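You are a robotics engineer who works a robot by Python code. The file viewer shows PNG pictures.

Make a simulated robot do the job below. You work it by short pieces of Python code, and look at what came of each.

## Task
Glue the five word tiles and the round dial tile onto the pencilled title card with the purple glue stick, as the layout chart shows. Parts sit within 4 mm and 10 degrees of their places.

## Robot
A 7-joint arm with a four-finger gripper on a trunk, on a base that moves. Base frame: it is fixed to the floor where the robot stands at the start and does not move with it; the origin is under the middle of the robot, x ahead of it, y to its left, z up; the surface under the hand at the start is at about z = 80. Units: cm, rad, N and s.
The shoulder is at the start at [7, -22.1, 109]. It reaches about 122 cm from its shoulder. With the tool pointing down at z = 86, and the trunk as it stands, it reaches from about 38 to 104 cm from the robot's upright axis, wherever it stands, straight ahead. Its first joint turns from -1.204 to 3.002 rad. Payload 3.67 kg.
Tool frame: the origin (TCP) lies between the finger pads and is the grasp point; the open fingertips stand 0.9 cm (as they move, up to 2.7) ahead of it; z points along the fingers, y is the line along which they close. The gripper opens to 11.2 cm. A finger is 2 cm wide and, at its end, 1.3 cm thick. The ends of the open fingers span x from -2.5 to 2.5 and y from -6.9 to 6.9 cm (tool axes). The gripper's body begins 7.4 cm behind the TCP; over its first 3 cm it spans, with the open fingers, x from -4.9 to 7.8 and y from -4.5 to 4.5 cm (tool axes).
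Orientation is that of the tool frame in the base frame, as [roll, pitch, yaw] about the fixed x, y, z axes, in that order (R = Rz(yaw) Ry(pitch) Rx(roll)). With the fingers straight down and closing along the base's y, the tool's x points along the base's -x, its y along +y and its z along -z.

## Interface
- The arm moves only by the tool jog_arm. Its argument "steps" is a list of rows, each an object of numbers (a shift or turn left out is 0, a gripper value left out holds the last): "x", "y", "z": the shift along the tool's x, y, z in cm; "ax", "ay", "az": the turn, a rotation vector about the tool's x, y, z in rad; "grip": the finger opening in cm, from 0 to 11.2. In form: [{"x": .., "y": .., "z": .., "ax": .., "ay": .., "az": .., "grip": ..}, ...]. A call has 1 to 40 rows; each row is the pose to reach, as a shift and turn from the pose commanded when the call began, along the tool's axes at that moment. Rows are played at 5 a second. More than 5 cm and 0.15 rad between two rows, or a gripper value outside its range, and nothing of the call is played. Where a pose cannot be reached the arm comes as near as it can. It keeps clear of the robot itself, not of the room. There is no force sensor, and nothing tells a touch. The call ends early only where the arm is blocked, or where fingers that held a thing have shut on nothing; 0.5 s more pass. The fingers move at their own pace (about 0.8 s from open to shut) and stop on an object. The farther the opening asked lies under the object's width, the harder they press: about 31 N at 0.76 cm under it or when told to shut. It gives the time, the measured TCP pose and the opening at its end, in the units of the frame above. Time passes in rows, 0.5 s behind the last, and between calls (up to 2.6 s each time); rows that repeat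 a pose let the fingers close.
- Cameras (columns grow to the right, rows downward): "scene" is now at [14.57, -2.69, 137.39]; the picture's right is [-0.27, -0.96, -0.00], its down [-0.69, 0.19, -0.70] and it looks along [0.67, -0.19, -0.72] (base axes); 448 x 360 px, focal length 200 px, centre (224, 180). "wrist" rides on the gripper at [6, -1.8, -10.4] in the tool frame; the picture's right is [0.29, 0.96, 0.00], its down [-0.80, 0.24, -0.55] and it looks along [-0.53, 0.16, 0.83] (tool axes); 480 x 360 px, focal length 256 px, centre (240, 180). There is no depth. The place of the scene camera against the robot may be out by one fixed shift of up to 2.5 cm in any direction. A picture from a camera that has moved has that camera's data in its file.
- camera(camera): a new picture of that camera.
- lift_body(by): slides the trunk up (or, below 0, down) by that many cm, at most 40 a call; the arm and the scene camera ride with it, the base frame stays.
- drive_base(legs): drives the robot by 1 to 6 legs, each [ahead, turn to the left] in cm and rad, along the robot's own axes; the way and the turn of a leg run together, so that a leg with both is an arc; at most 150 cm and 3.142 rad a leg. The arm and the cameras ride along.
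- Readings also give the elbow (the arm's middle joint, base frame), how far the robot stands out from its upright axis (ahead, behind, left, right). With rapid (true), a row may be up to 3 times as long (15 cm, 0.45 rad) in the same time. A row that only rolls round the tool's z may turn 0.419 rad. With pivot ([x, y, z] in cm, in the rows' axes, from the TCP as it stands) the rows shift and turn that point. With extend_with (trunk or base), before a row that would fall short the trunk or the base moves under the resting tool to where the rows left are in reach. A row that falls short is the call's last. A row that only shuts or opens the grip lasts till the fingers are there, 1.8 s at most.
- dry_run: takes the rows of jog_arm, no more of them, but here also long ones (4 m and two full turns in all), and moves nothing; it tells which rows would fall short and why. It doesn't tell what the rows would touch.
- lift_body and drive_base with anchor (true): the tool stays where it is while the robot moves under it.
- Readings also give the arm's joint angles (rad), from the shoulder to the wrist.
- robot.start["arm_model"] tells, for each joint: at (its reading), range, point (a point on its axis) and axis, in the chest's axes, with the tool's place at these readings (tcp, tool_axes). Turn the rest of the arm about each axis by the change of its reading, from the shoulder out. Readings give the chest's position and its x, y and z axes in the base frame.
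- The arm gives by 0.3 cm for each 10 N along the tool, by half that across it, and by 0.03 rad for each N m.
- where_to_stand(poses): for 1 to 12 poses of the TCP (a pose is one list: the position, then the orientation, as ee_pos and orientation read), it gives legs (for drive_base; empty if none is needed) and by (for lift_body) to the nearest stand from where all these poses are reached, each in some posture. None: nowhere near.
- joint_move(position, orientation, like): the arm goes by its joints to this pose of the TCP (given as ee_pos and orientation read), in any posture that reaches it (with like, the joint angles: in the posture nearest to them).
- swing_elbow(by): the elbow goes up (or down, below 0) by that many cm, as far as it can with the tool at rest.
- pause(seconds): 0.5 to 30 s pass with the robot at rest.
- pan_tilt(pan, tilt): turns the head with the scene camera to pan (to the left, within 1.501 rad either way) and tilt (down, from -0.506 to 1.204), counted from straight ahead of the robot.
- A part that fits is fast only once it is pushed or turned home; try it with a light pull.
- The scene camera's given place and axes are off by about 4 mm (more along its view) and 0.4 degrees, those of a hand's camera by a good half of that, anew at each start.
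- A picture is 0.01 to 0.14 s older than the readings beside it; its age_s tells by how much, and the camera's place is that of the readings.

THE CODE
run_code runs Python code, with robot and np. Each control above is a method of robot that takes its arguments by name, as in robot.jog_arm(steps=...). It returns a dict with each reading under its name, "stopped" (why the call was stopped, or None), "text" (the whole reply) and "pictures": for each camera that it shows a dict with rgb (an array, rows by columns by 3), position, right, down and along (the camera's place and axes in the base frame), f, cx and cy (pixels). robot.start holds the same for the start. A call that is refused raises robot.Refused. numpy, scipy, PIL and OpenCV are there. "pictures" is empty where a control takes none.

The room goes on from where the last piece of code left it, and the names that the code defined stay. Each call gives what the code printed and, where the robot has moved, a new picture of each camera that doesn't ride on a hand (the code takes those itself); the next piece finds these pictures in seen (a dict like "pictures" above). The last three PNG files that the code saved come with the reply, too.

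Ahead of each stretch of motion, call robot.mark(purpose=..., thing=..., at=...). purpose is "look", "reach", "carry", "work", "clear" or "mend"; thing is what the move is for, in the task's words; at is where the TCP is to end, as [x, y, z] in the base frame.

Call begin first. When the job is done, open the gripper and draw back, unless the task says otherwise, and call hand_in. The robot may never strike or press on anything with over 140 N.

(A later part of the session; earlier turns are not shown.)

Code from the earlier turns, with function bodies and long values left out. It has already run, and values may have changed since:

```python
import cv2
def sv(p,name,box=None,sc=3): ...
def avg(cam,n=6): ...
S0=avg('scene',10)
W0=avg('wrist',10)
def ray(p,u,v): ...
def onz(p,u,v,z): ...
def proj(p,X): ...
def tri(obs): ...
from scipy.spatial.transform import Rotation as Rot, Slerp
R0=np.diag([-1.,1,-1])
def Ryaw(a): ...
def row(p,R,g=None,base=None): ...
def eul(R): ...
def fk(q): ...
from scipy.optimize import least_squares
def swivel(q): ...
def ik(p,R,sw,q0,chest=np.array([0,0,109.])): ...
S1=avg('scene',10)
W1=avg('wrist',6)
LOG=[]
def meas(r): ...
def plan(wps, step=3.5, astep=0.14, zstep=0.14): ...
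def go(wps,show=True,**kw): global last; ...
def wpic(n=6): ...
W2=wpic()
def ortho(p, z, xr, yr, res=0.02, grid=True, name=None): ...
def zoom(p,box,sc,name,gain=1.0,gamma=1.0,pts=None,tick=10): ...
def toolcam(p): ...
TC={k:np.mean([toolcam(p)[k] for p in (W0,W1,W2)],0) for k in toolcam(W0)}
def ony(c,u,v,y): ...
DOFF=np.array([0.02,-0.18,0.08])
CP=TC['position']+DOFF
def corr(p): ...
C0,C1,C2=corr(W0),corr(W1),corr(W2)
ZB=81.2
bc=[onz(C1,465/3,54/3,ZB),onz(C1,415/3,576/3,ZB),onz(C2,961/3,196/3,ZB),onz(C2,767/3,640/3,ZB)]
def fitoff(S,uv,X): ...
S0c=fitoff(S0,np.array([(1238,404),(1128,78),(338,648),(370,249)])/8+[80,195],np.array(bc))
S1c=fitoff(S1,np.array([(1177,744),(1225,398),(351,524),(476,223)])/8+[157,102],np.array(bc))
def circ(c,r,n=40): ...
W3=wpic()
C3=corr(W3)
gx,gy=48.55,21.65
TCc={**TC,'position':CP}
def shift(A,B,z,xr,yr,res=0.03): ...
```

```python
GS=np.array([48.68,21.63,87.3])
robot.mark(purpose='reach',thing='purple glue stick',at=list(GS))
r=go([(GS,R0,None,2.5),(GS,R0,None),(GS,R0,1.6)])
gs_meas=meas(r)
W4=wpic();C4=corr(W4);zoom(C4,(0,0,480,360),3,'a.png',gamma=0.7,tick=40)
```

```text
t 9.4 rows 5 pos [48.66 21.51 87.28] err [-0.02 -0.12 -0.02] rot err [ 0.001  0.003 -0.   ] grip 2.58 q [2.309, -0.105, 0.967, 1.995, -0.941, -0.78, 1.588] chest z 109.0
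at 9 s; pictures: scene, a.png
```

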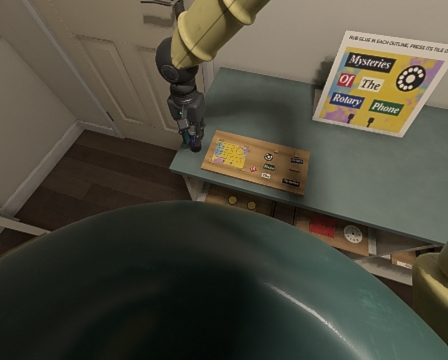

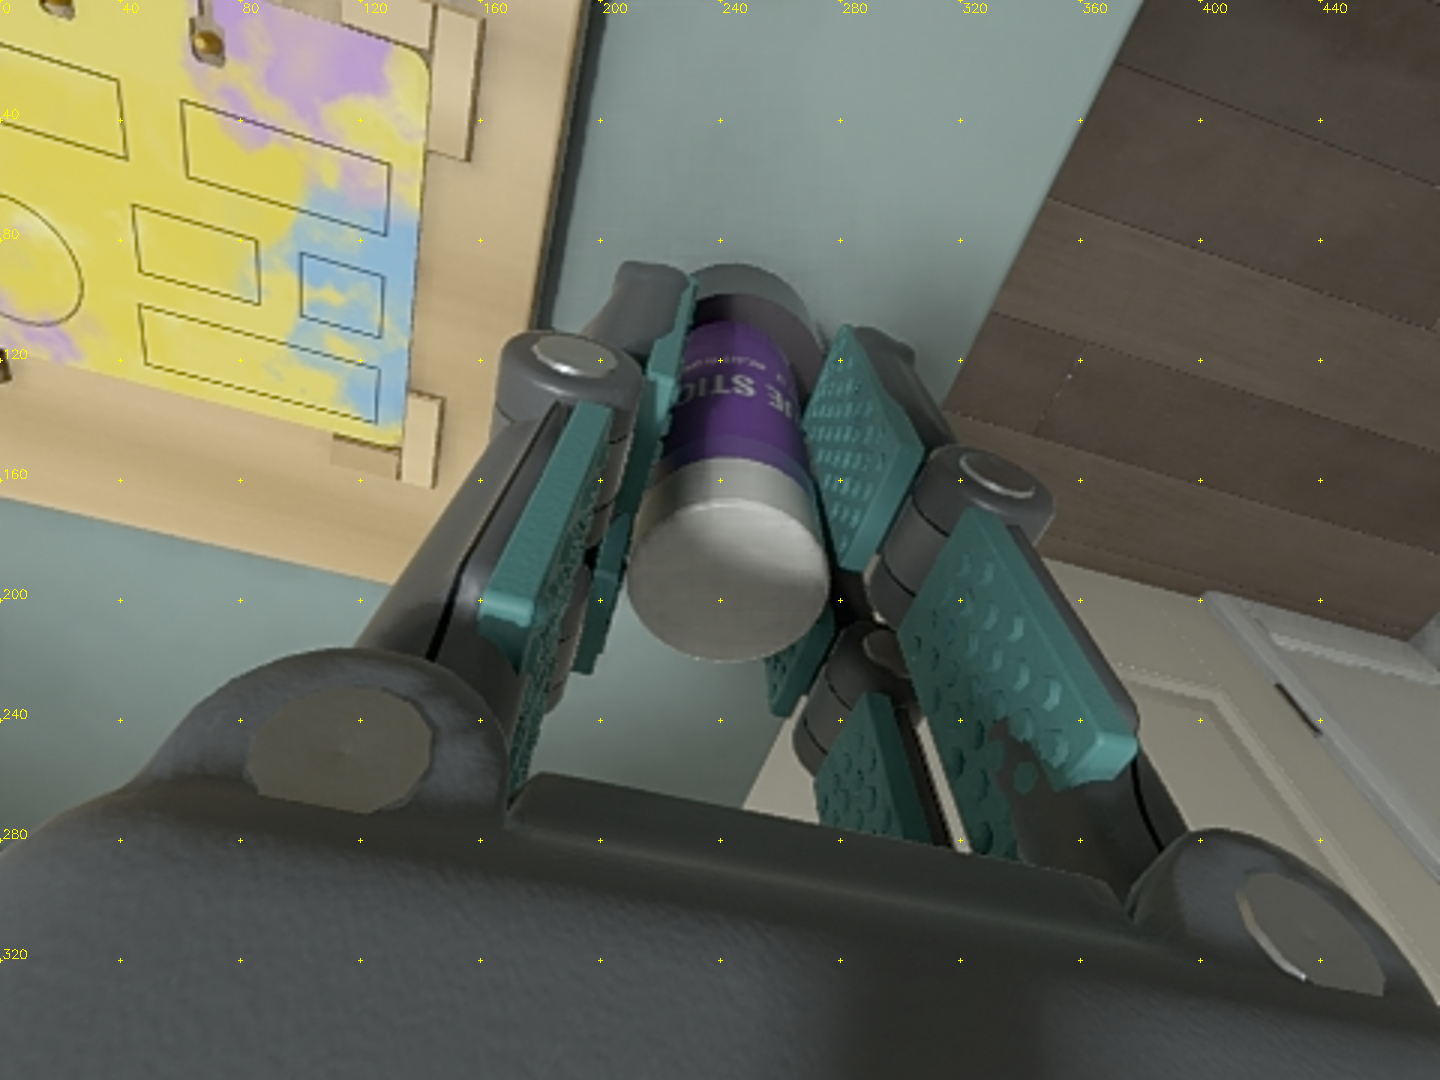

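```python
robot.mark(purpose='carry',thing='purple glue stick',at=[51.45,13.3,89.5])
r=go([(GS+[0,0,2.6],R0,None,1.4),(GS+[0,0,4.5],R0,None,2.5)])
W5=wpic();C5=corr(W5);zoom(C5,(150,40,330,230),6,'a.png',gamma=0.6,tick=20)
def spic(n=8):
    S=avg('scene',n);S['position']=S['position']+np.array([1.23,-1.19,-0.51]);return S
S=spic();zoom(S,(165,105,225,160),18,'b.png',gamma=0.7,pts=[proj(S,[GS[0],GS[1],z]) for z in (84,85,86)])
```

```text
t 10.5 rows 3 pos [48.67 21.61 91.75] err [-0.01 -0.02 -0.05] rot err [ 0.001  0.003 -0.   ] grip 2.58 q [2.346, -0.061, 1.019, 1.991, -0.892, -0.852, 1.557] chest z 109.05
at 10 s; pictures: scene, a.png, b.png
```

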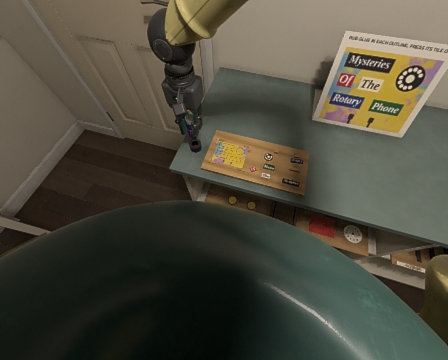

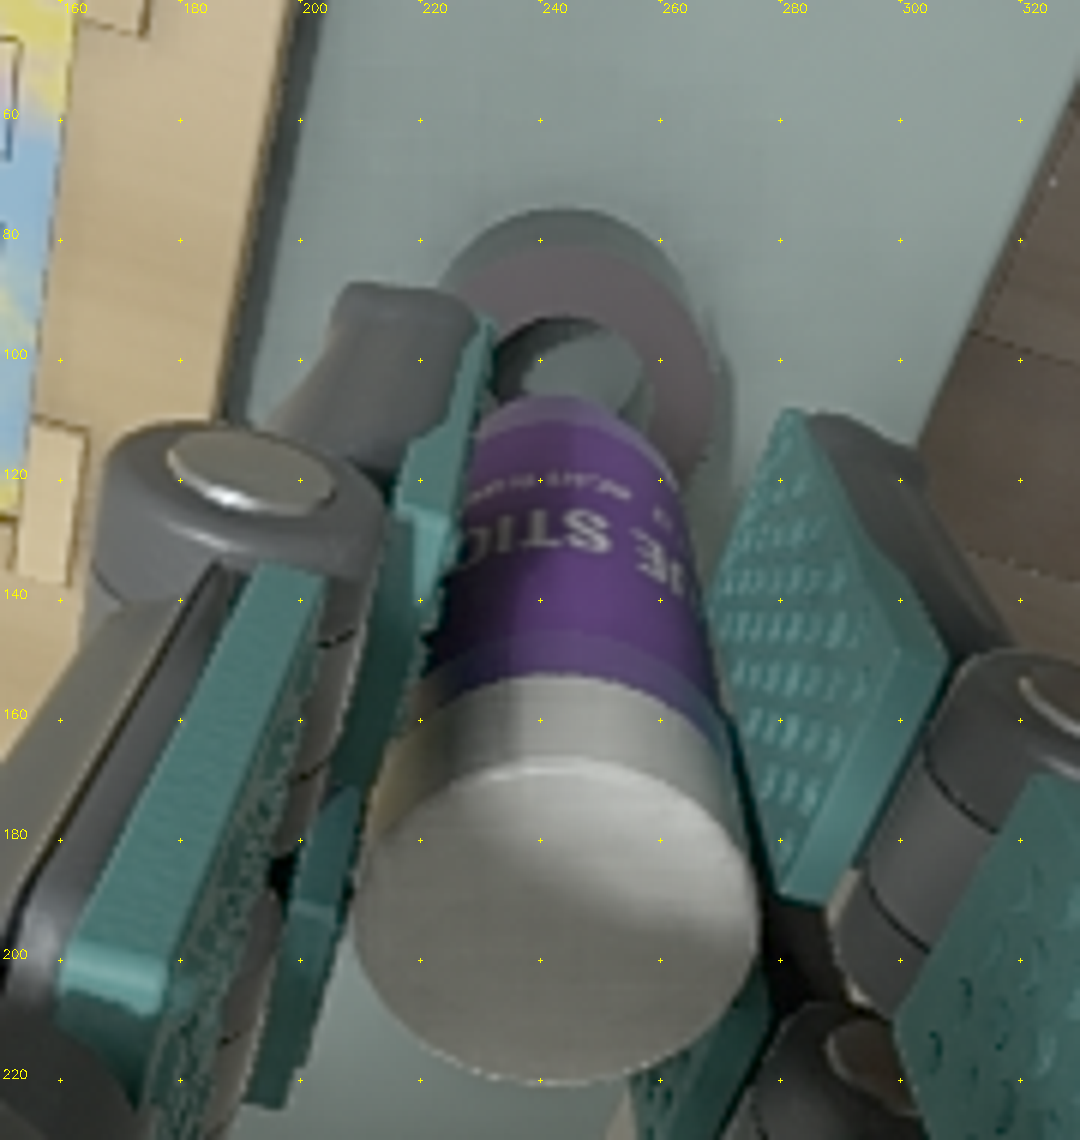

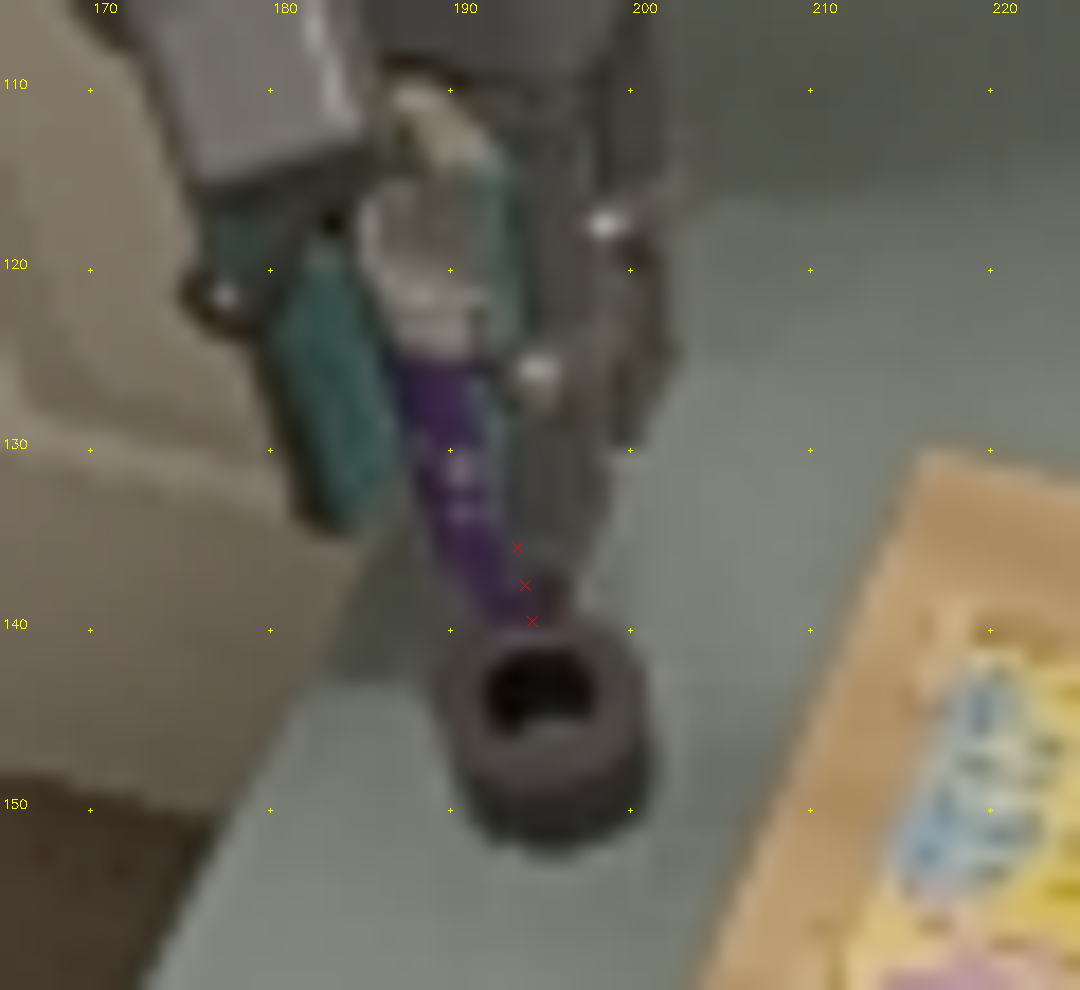

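```python
robot.mark(purpose='carry',thing='purple glue stick',at=[50.6,6.8,88.9])
r=go([((50.3,9,90.6),R0,None,3.5),((50.6,6.8,89.6),R0,None,2.5),((50.6,6.8,88.9),R0,None,2.5)])
W6=wpic();C6=corr(W6);zoom(C6,(150,20,400,230),5,'a.png',gamma=0.7,tick=20)
S=spic();zoom(S,(210,125,265,175),20,'b.png',gamma=0.7,pts=[proj(S,[50.6,6.8,z]) for z in (81.4,82,83,84)])
```

```text
t 12.0 rows 6 pos [50.61  6.9  88.92] err [0.01 0.1  0.02] rot err [-0.001  0.003 -0.   ] grip 2.52 q [2.372, 0.152, 0.843, 2.192, -1.028, -0.764, 1.492] chest z 109.02
at 12 s; pictures: scene, a.png, b.png
```

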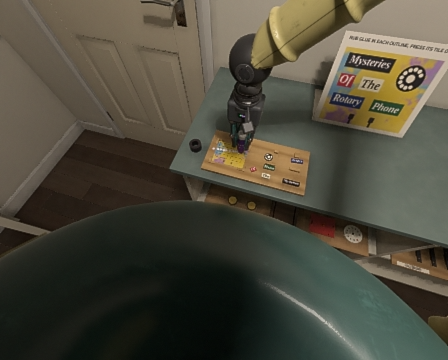

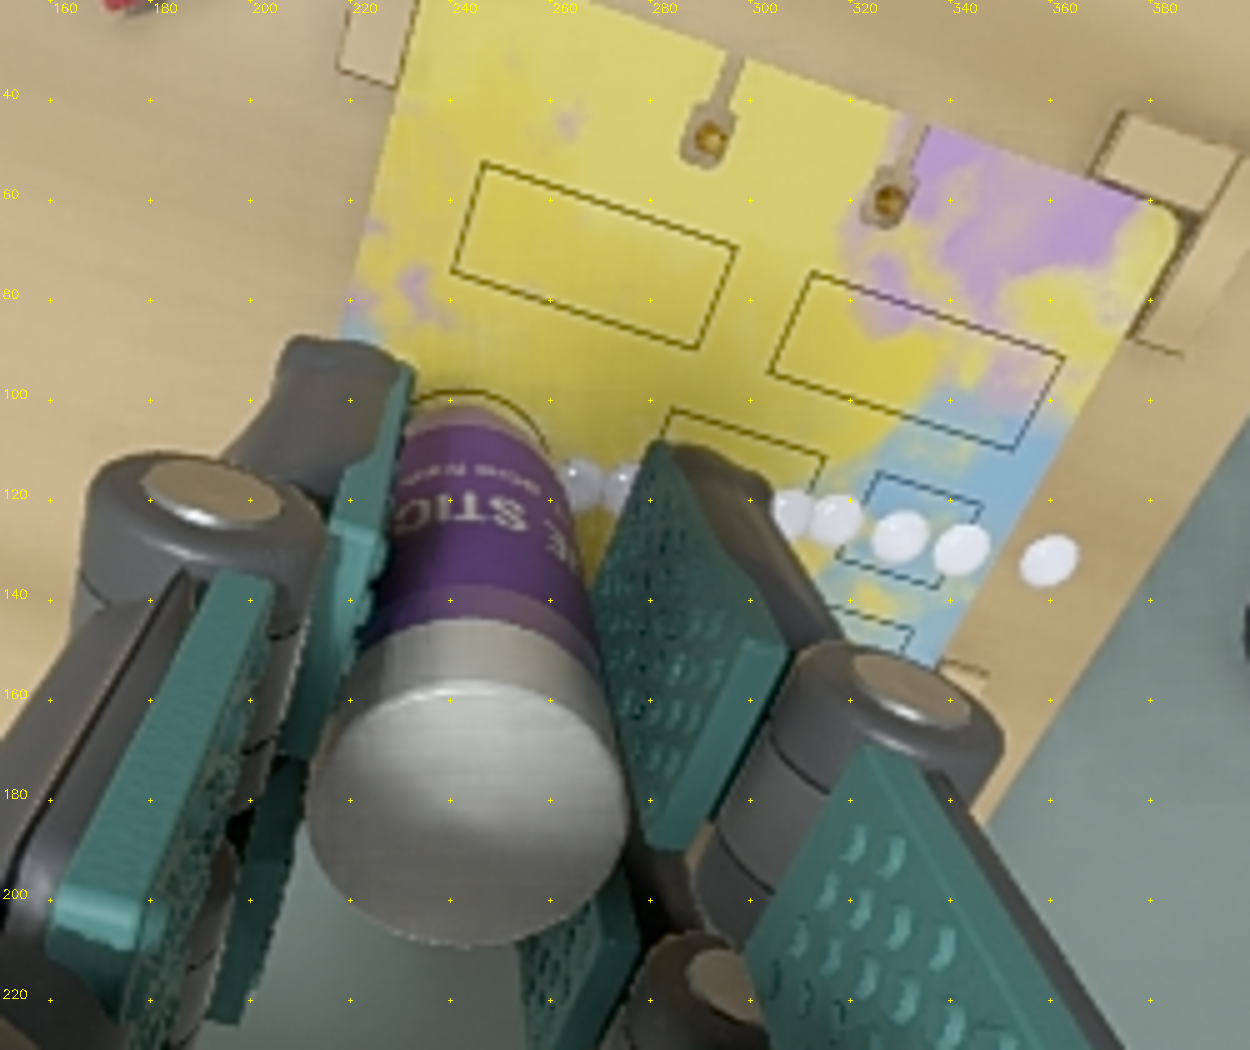

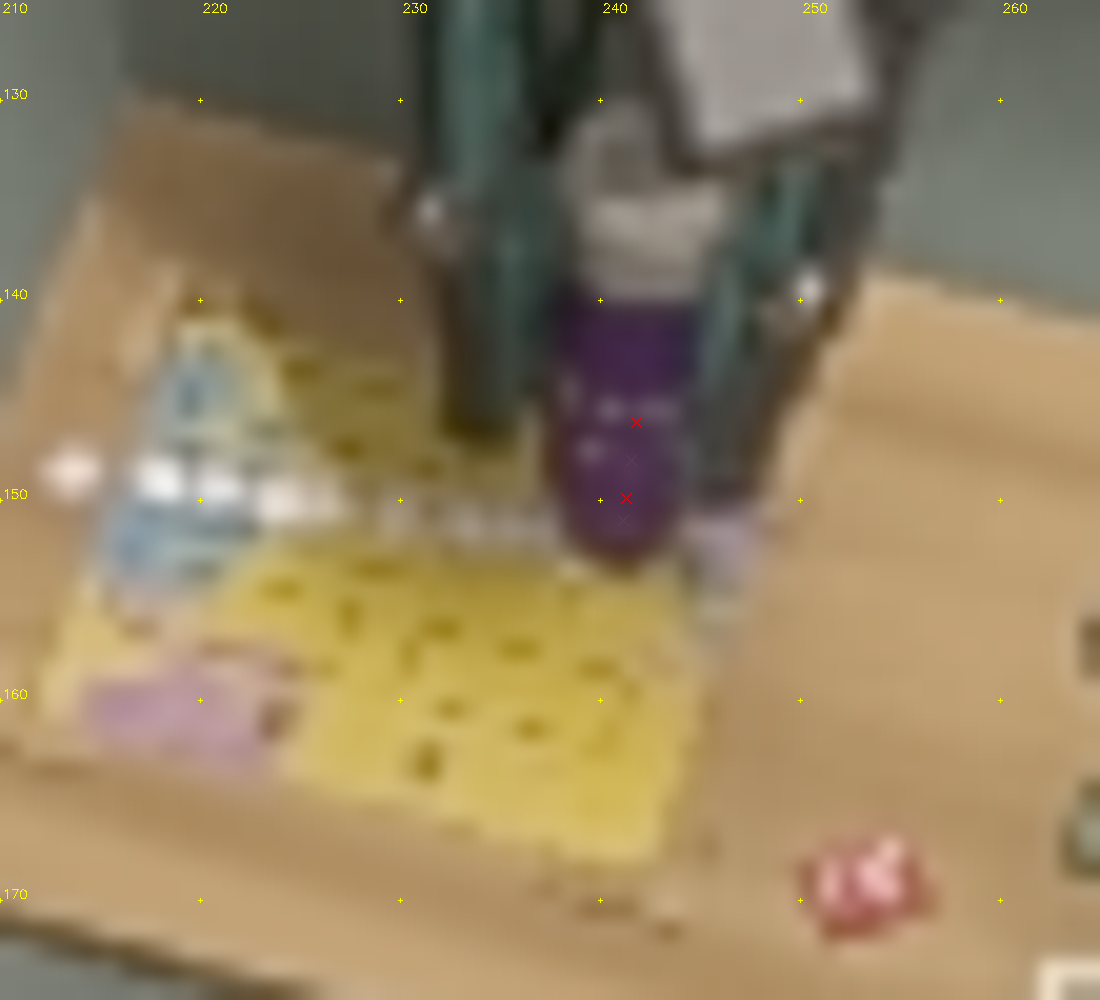

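```python
print(LOG[-1]['text'])
print(tri([(C6,359.8,132),(S,213.6,148.5)]),tri([(C6,342.3,129.7),(S,217.8,149)]))
for uv in [(359.8,132),(342.3,129.7),(330,127),(317,124),(309,122.6),(275.5,118),(265.5,116.7)]: print(onz(C6,*uv,81.45))
ortho(C6,81.4,(42,56),(-2,20),res=0.016,name='a.png')
zoom(C6,(215,85,295,145),14,'b.png',gamma=0.7);zoom(C5,(215,70,295,145),14,'c.png',gamma=0.7)
for z in (81.2,81.4,81.6): print(z,shift(C2,C6,z,(45,48),(5.3,14.6)),shift(C4,C6,z,(45.5,48),(9,14.6)),shift(C4,C5,z,(46,50),(9,14.6)),shift(C3,C5,z,(46,50),(9,14.6)))
```

```text
time: 12.0
ee_pos: [50.61, 6.9, 88.92]
orientation: [-3.141, -0.003, -3.142]
grip_width: 2.52
joint angles: [2.372, 0.152, 0.843, 2.192, -1.028, -0.764, 1.492]
elbow: [44.82, -27.0, 144.55]
joints allow a turn about the tool's z of: [2.269, -4.712]
trunk travel left (down, up): [-53.8, 30.2]
robot x, y, heading: [0.02, -0.09, -0.002]
stands out: [56.5, 28.0, 30.0, 36.7]
chest position: [0.01, 0.1, 109.02]
chest axes: [[1.0, 0.0001, -0.0003], [-0.0001, 1.0, -0.0003], [0.0003, 0.0003, 1.0]]
head pan, tilt: [0.3, 1.101]
(array([49.318, 15.751, 80.908]), [0.09, 0.09]) (array([49.544, 14.393, 80.889]), [0.1, 0.1])
[49.239 15.519 81.45 ]
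[49.451 14.193 81.45 ]
[49.523 13.229 81.45 ]
[49.589 12.218 81.45 ]
[49.66  11.617 81.45 ]
[50.038  9.174 81.45 ]
[50.154  8.456 81.45 ]
81.2 [0.081 0.142 0.886] [0.019 0.089 0.942] [0.034 0.117 0.962] [0.023 0.148 0.951]
81.4 [0.126 0.083 0.891] [ 0.052 -0.085  0.948] [0.044 0.096 0.952] [0.021 0.149 0.954]
81.6 [0.17  0.025 0.887] [ 0.078 -0.258  0.941] [0.058 0.075 0.968] [0.02  0.15  0.951]
at 12 s; pictures: a.png, b.png, c.png
```

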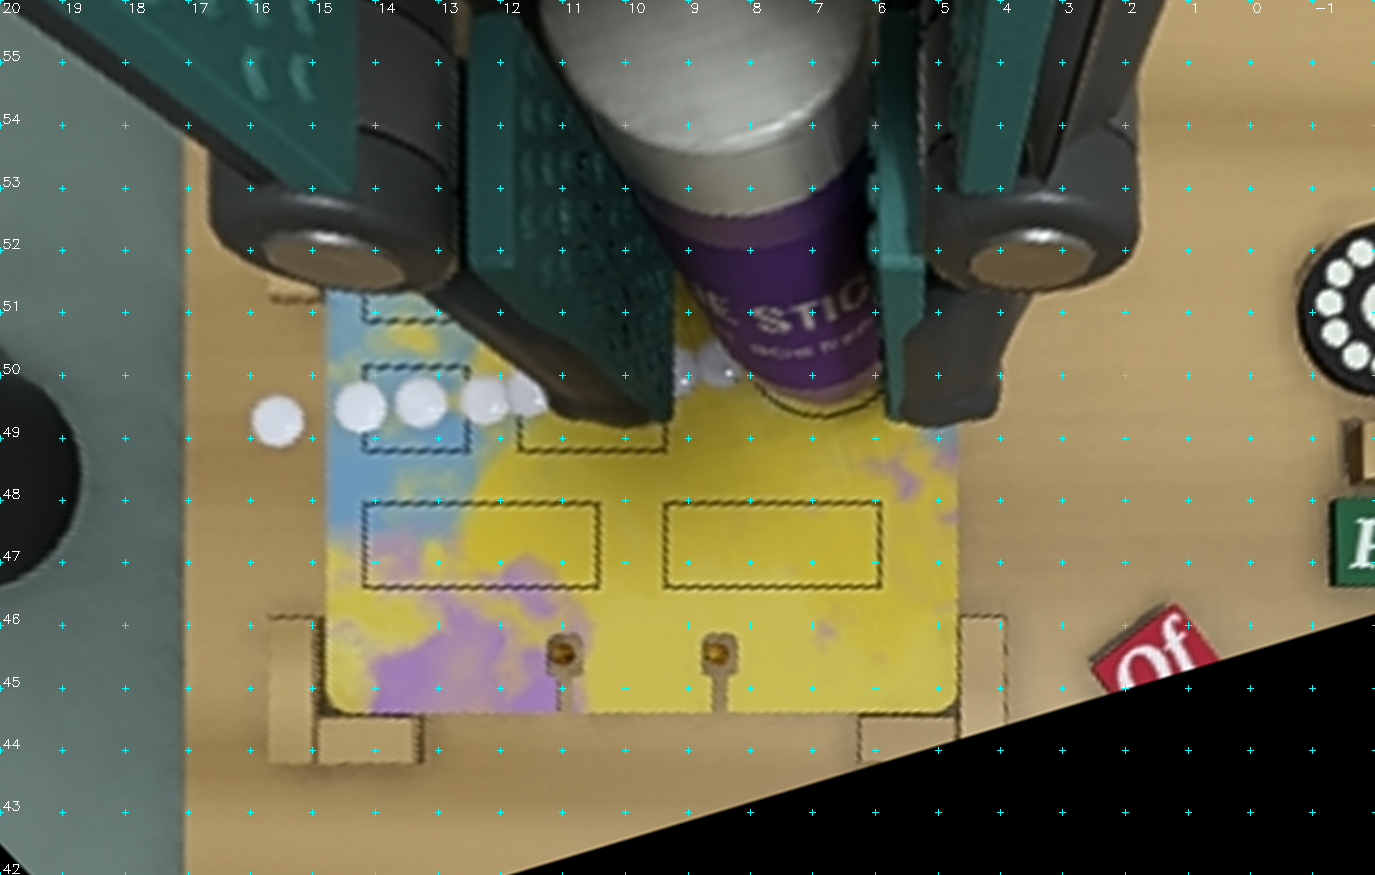

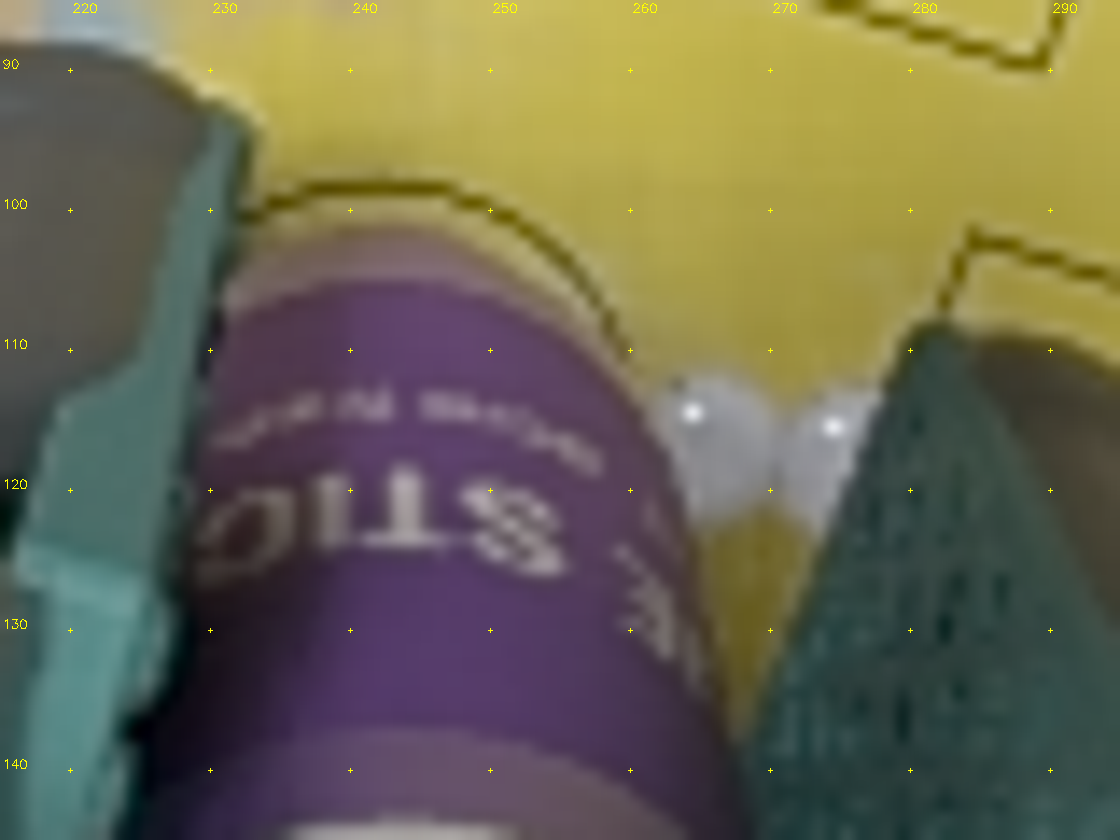

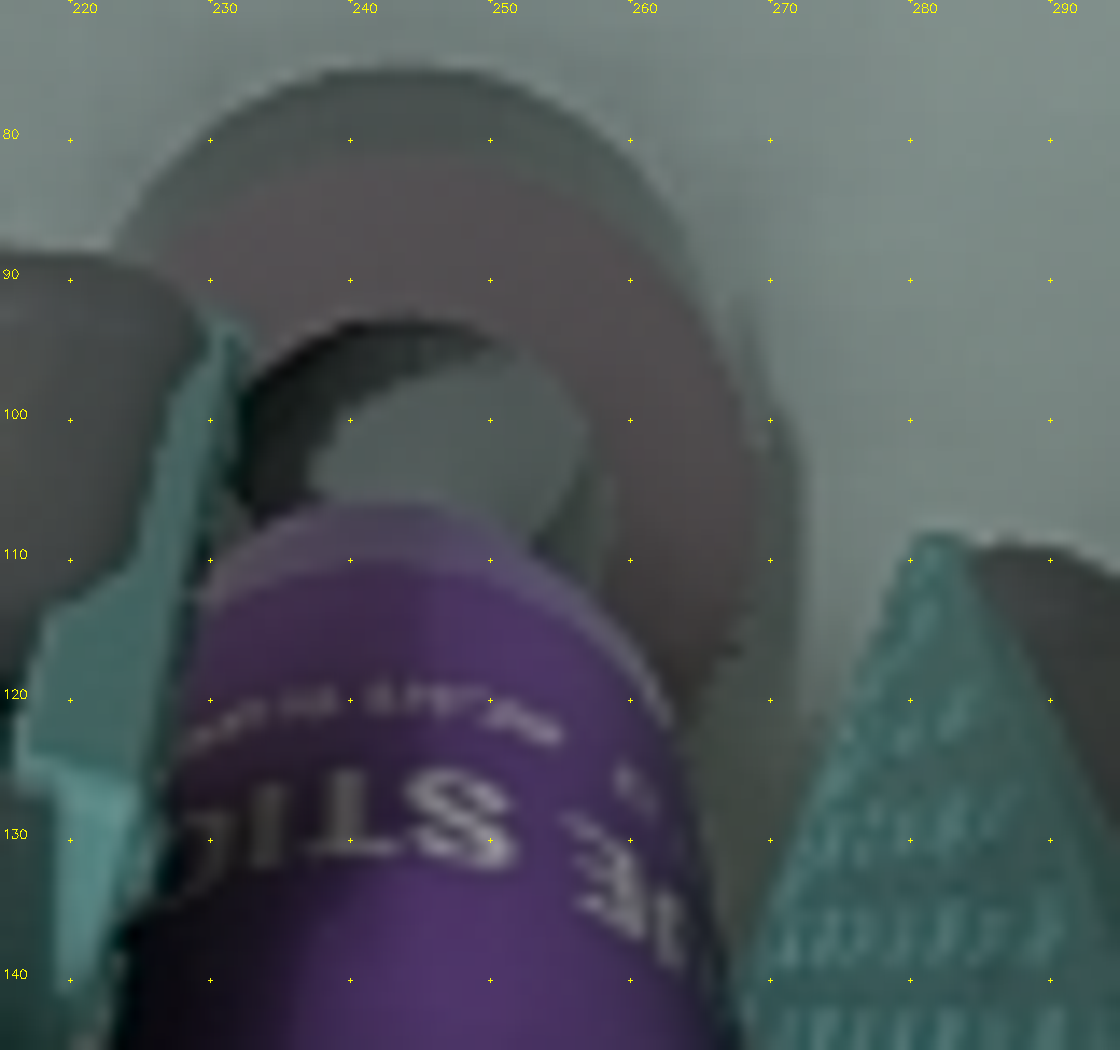

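```python
robot.mark(purpose='mend',thing='purple glue stick',at=[50.6,6.8,88.9])
r=go([((50.6,6.8,88.9),R0,0.0)])
W7=wpic();C7=corr(W7);zoom(C7,(150,20,400,230),5,'a.png',gamma=0.7,tick=20)
```

```text
t 12.3 rows 1 pos [50.62  6.85 88.93] err [0.02 0.05 0.03] rot err [-0.001  0.003 -0.   ] grip 2.52 q [2.372, 0.152, 0.843, 2.192, -1.028, -0.764, 1.492] chest z 109.02
at 12 s; pictures: scene, a.png
```

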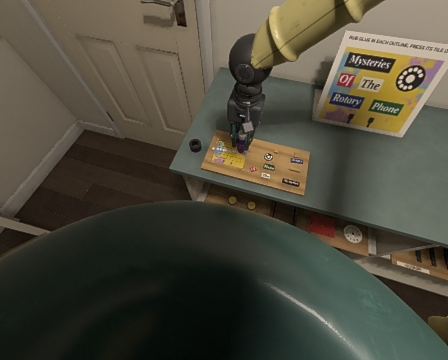

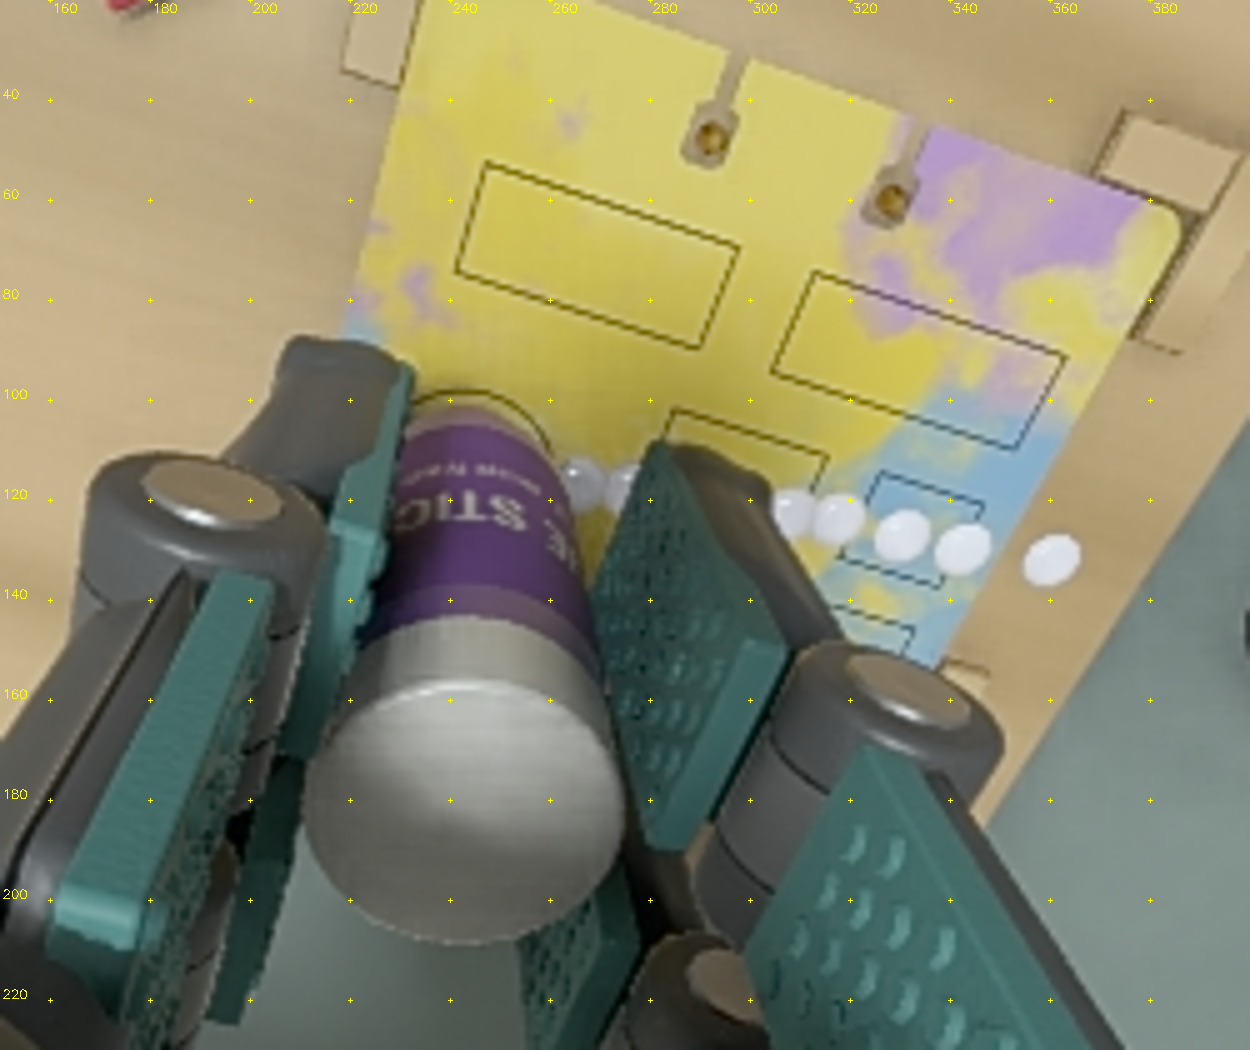

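```python
TG=dict(Mysteries=(51.5,11.78),Of=(49.43,13.39),The=(49.43,10.56),Rotary=(47.25,12.34),Phone=(47.25,7.69),dial=(50.62,6.9))
robot.mark(purpose='work',thing='purple glue stick in the dial outline',at=[50.62,6.9,88.8])
zc=88.8
ring=[((50.62+0.6*np.cos(a),6.85+0.6*np.sin(a),zc),R0,0.0) for a in np.radians([0,-45,-90,-135,-180,-215])]
r=go(ring+[((50.13,7.2,zc+0.7),R0,0.0),((50.13,7.2,zc+1.4),R0,0.0)])
W8=wpic();C8=corr(W8);zoom(C8,(150,20,400,230),5,'a.png',gamma=0.7,tick=20)
S=spic();zoom(S,(210,125,265,175),20,'b.png',gamma=0.7)
```

```text
t 14.3 rows 8 pos [50.14  7.17 90.16] err [ 0.01 -0.03 -0.04] rot err [ 0.001  0.003 -0.   ] grip 2.52 q [2.388, 0.159, 0.864, 2.192, -1.005, -0.782, 1.489] chest z 108.98
at 14 s; pictures: scene, a.png, b.png
```

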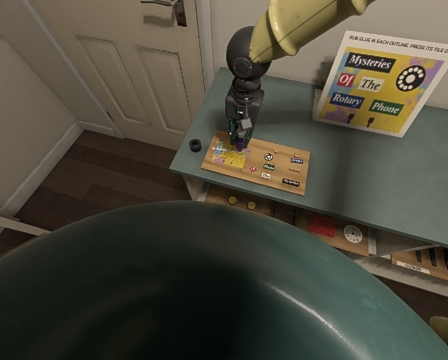

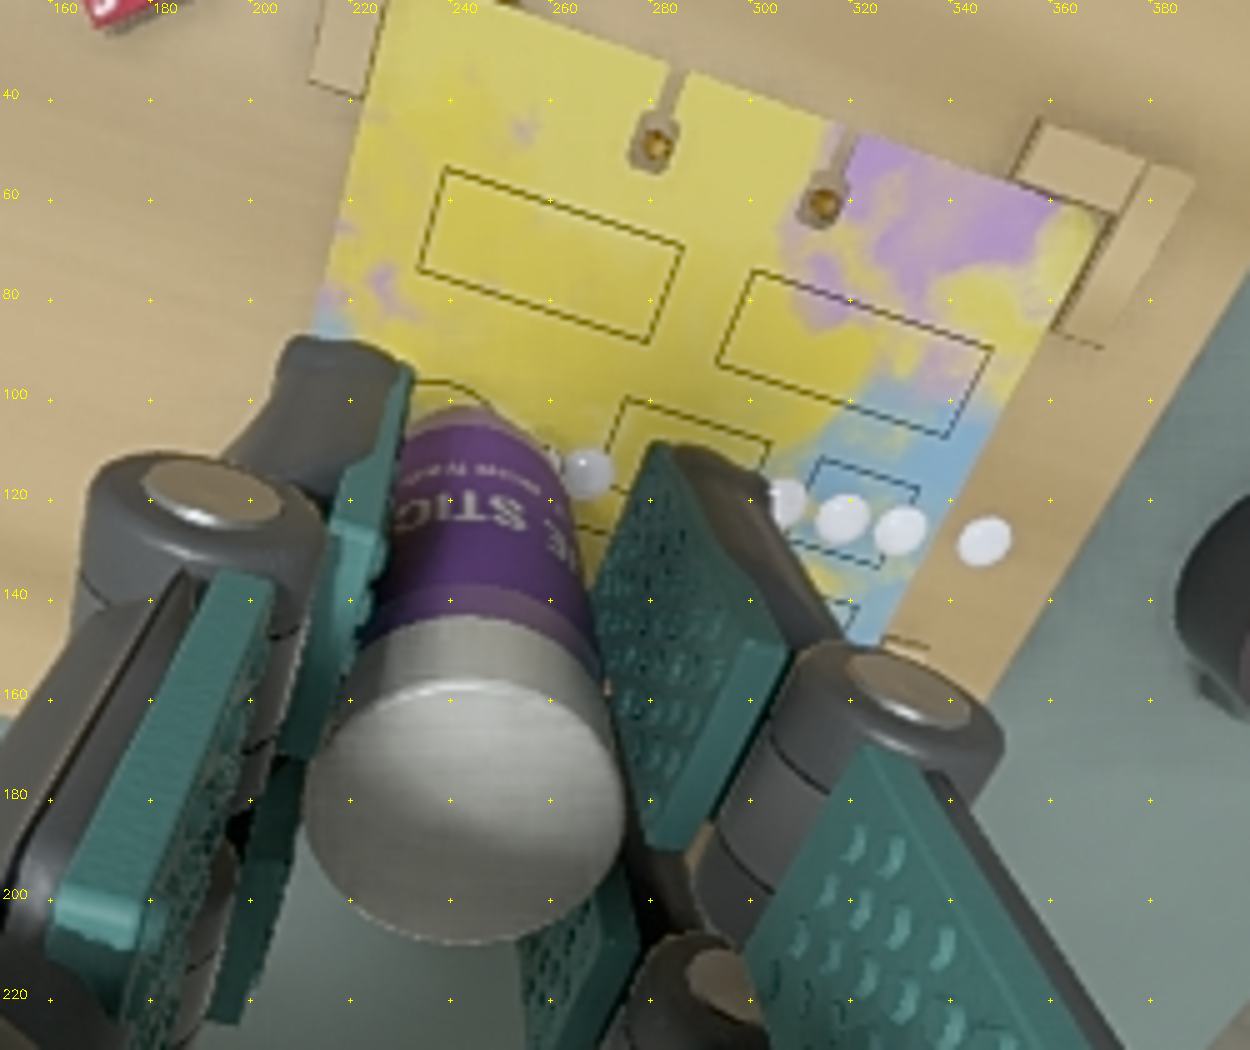

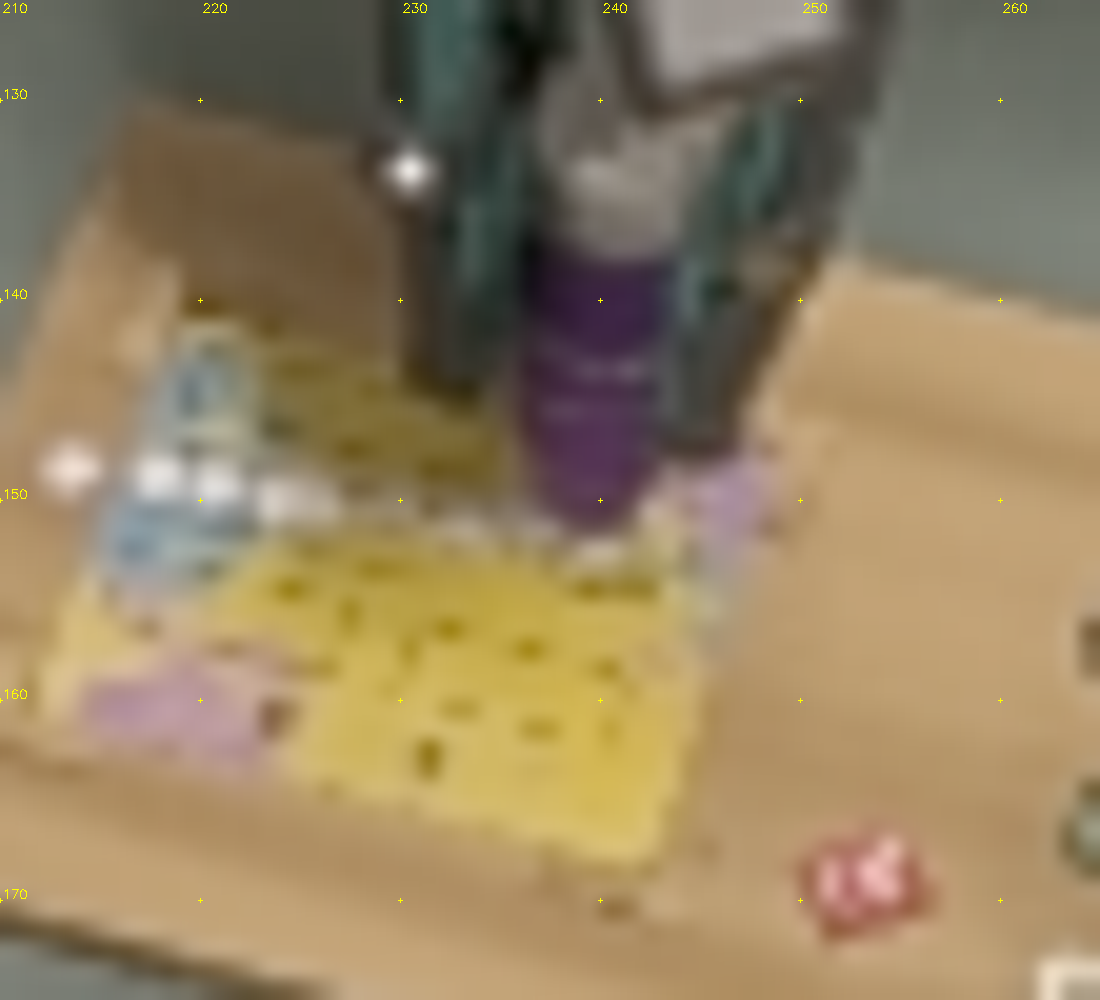

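```python
def stroke(x,y0,y1,zc=88.78,up=1.1):
    return [((x,y0,zc+up),R0,0.0,2.0),((x,y0,zc+0.35),R0,0.0),((x,y0,zc),R0,0.0),((x,y1,zc),R0,0.0,0.6),((x,y1,zc+0.3),R0,0.0),((x,y1,zc+up),R0,0.0)]
robot.mark(purpose='work',thing='purple glue stick in the Phone outline',at=[47.25,8.9,88.8])
r=go(stroke(47.25,6.5,8.9)+[((47.25,11.0,89.88),R0,0.0,2.2)])
W9=wpic();C9=corr(W9);zoom(C9,(130,20,380,230),5,'a.png',gamma=0.7,tick=20)
S=spic();zoom(S,(210,125,265,175),20,'b.png',gamma=0.7)
```

```text
t 17.0 rows 11 pos [47.09 10.93 89.77] err [-0.16 -0.07 -0.11] rot err [-0.001  0.003 -0.   ] grip 2.52 q [2.393, 0.079, 0.913, 2.194, -0.988, -0.759, 1.567] chest z 108.97
at 17 s; pictures: scene, a.png, b.png
```

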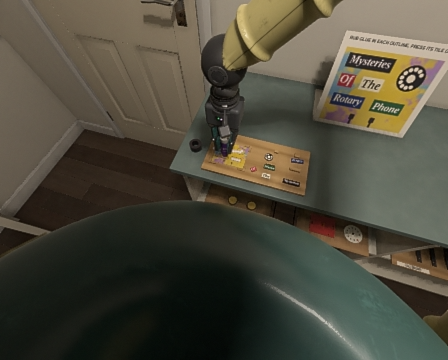

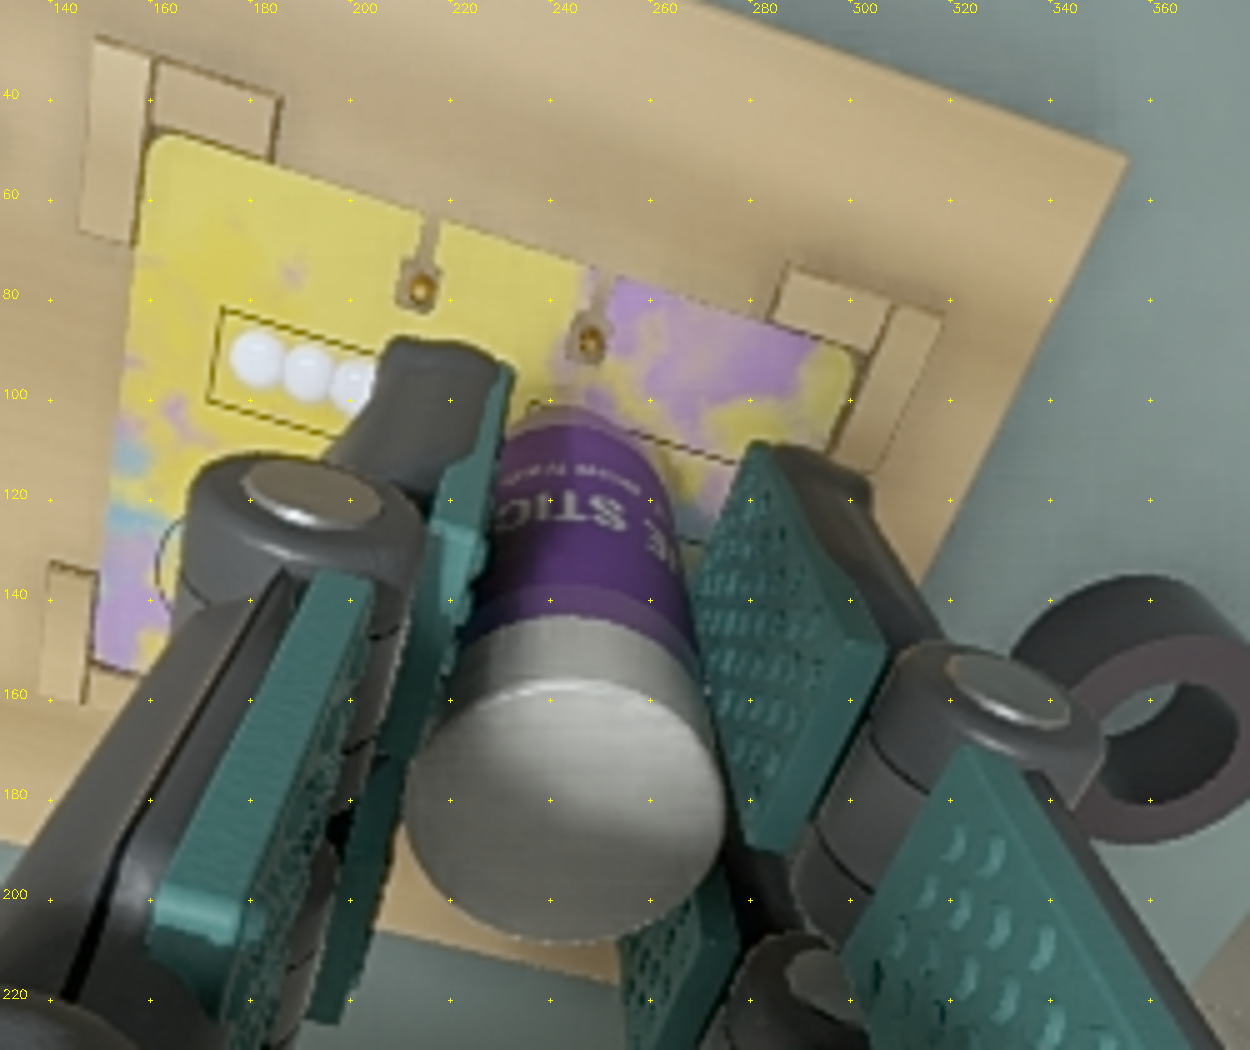

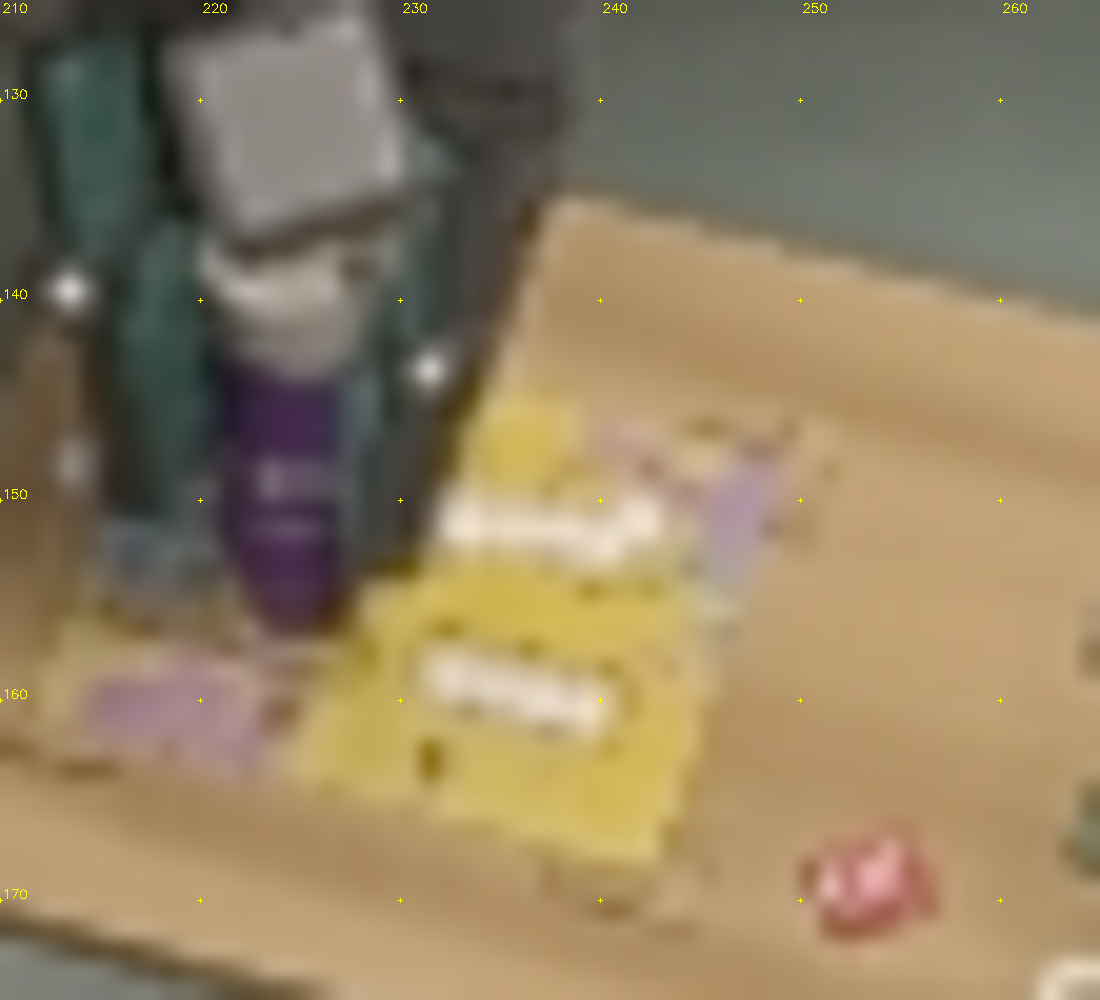

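```python
robot.mark(purpose='work',thing='purple glue stick in the Rotary outline',at=[47.28,13.75,88.8])
r=go(stroke(47.28,10.95,13.75)[1:]+[((49.3,13.7,89.88),R0,0.0,2.2)])
W10=wpic();C10=corr(W10);zoom(C10,(80,20,380,230),4,'a.png',gamma=0.7,tick=20)
S=spic();zoom(S,(210,125,265,175),20,'b.png',gamma=0.7)
```

```text
t 19.5 rows 10 pos [49.24 13.79 89.9 ] err [-0.06  0.09  0.02] rot err [ 0.001  0.001 -0.   ] grip 2.52 q [2.358, 0.045, 0.93, 2.115, -0.97, -0.789, 1.545] chest z 109.0
at 19 s; pictures: scene, a.png, b.png
```

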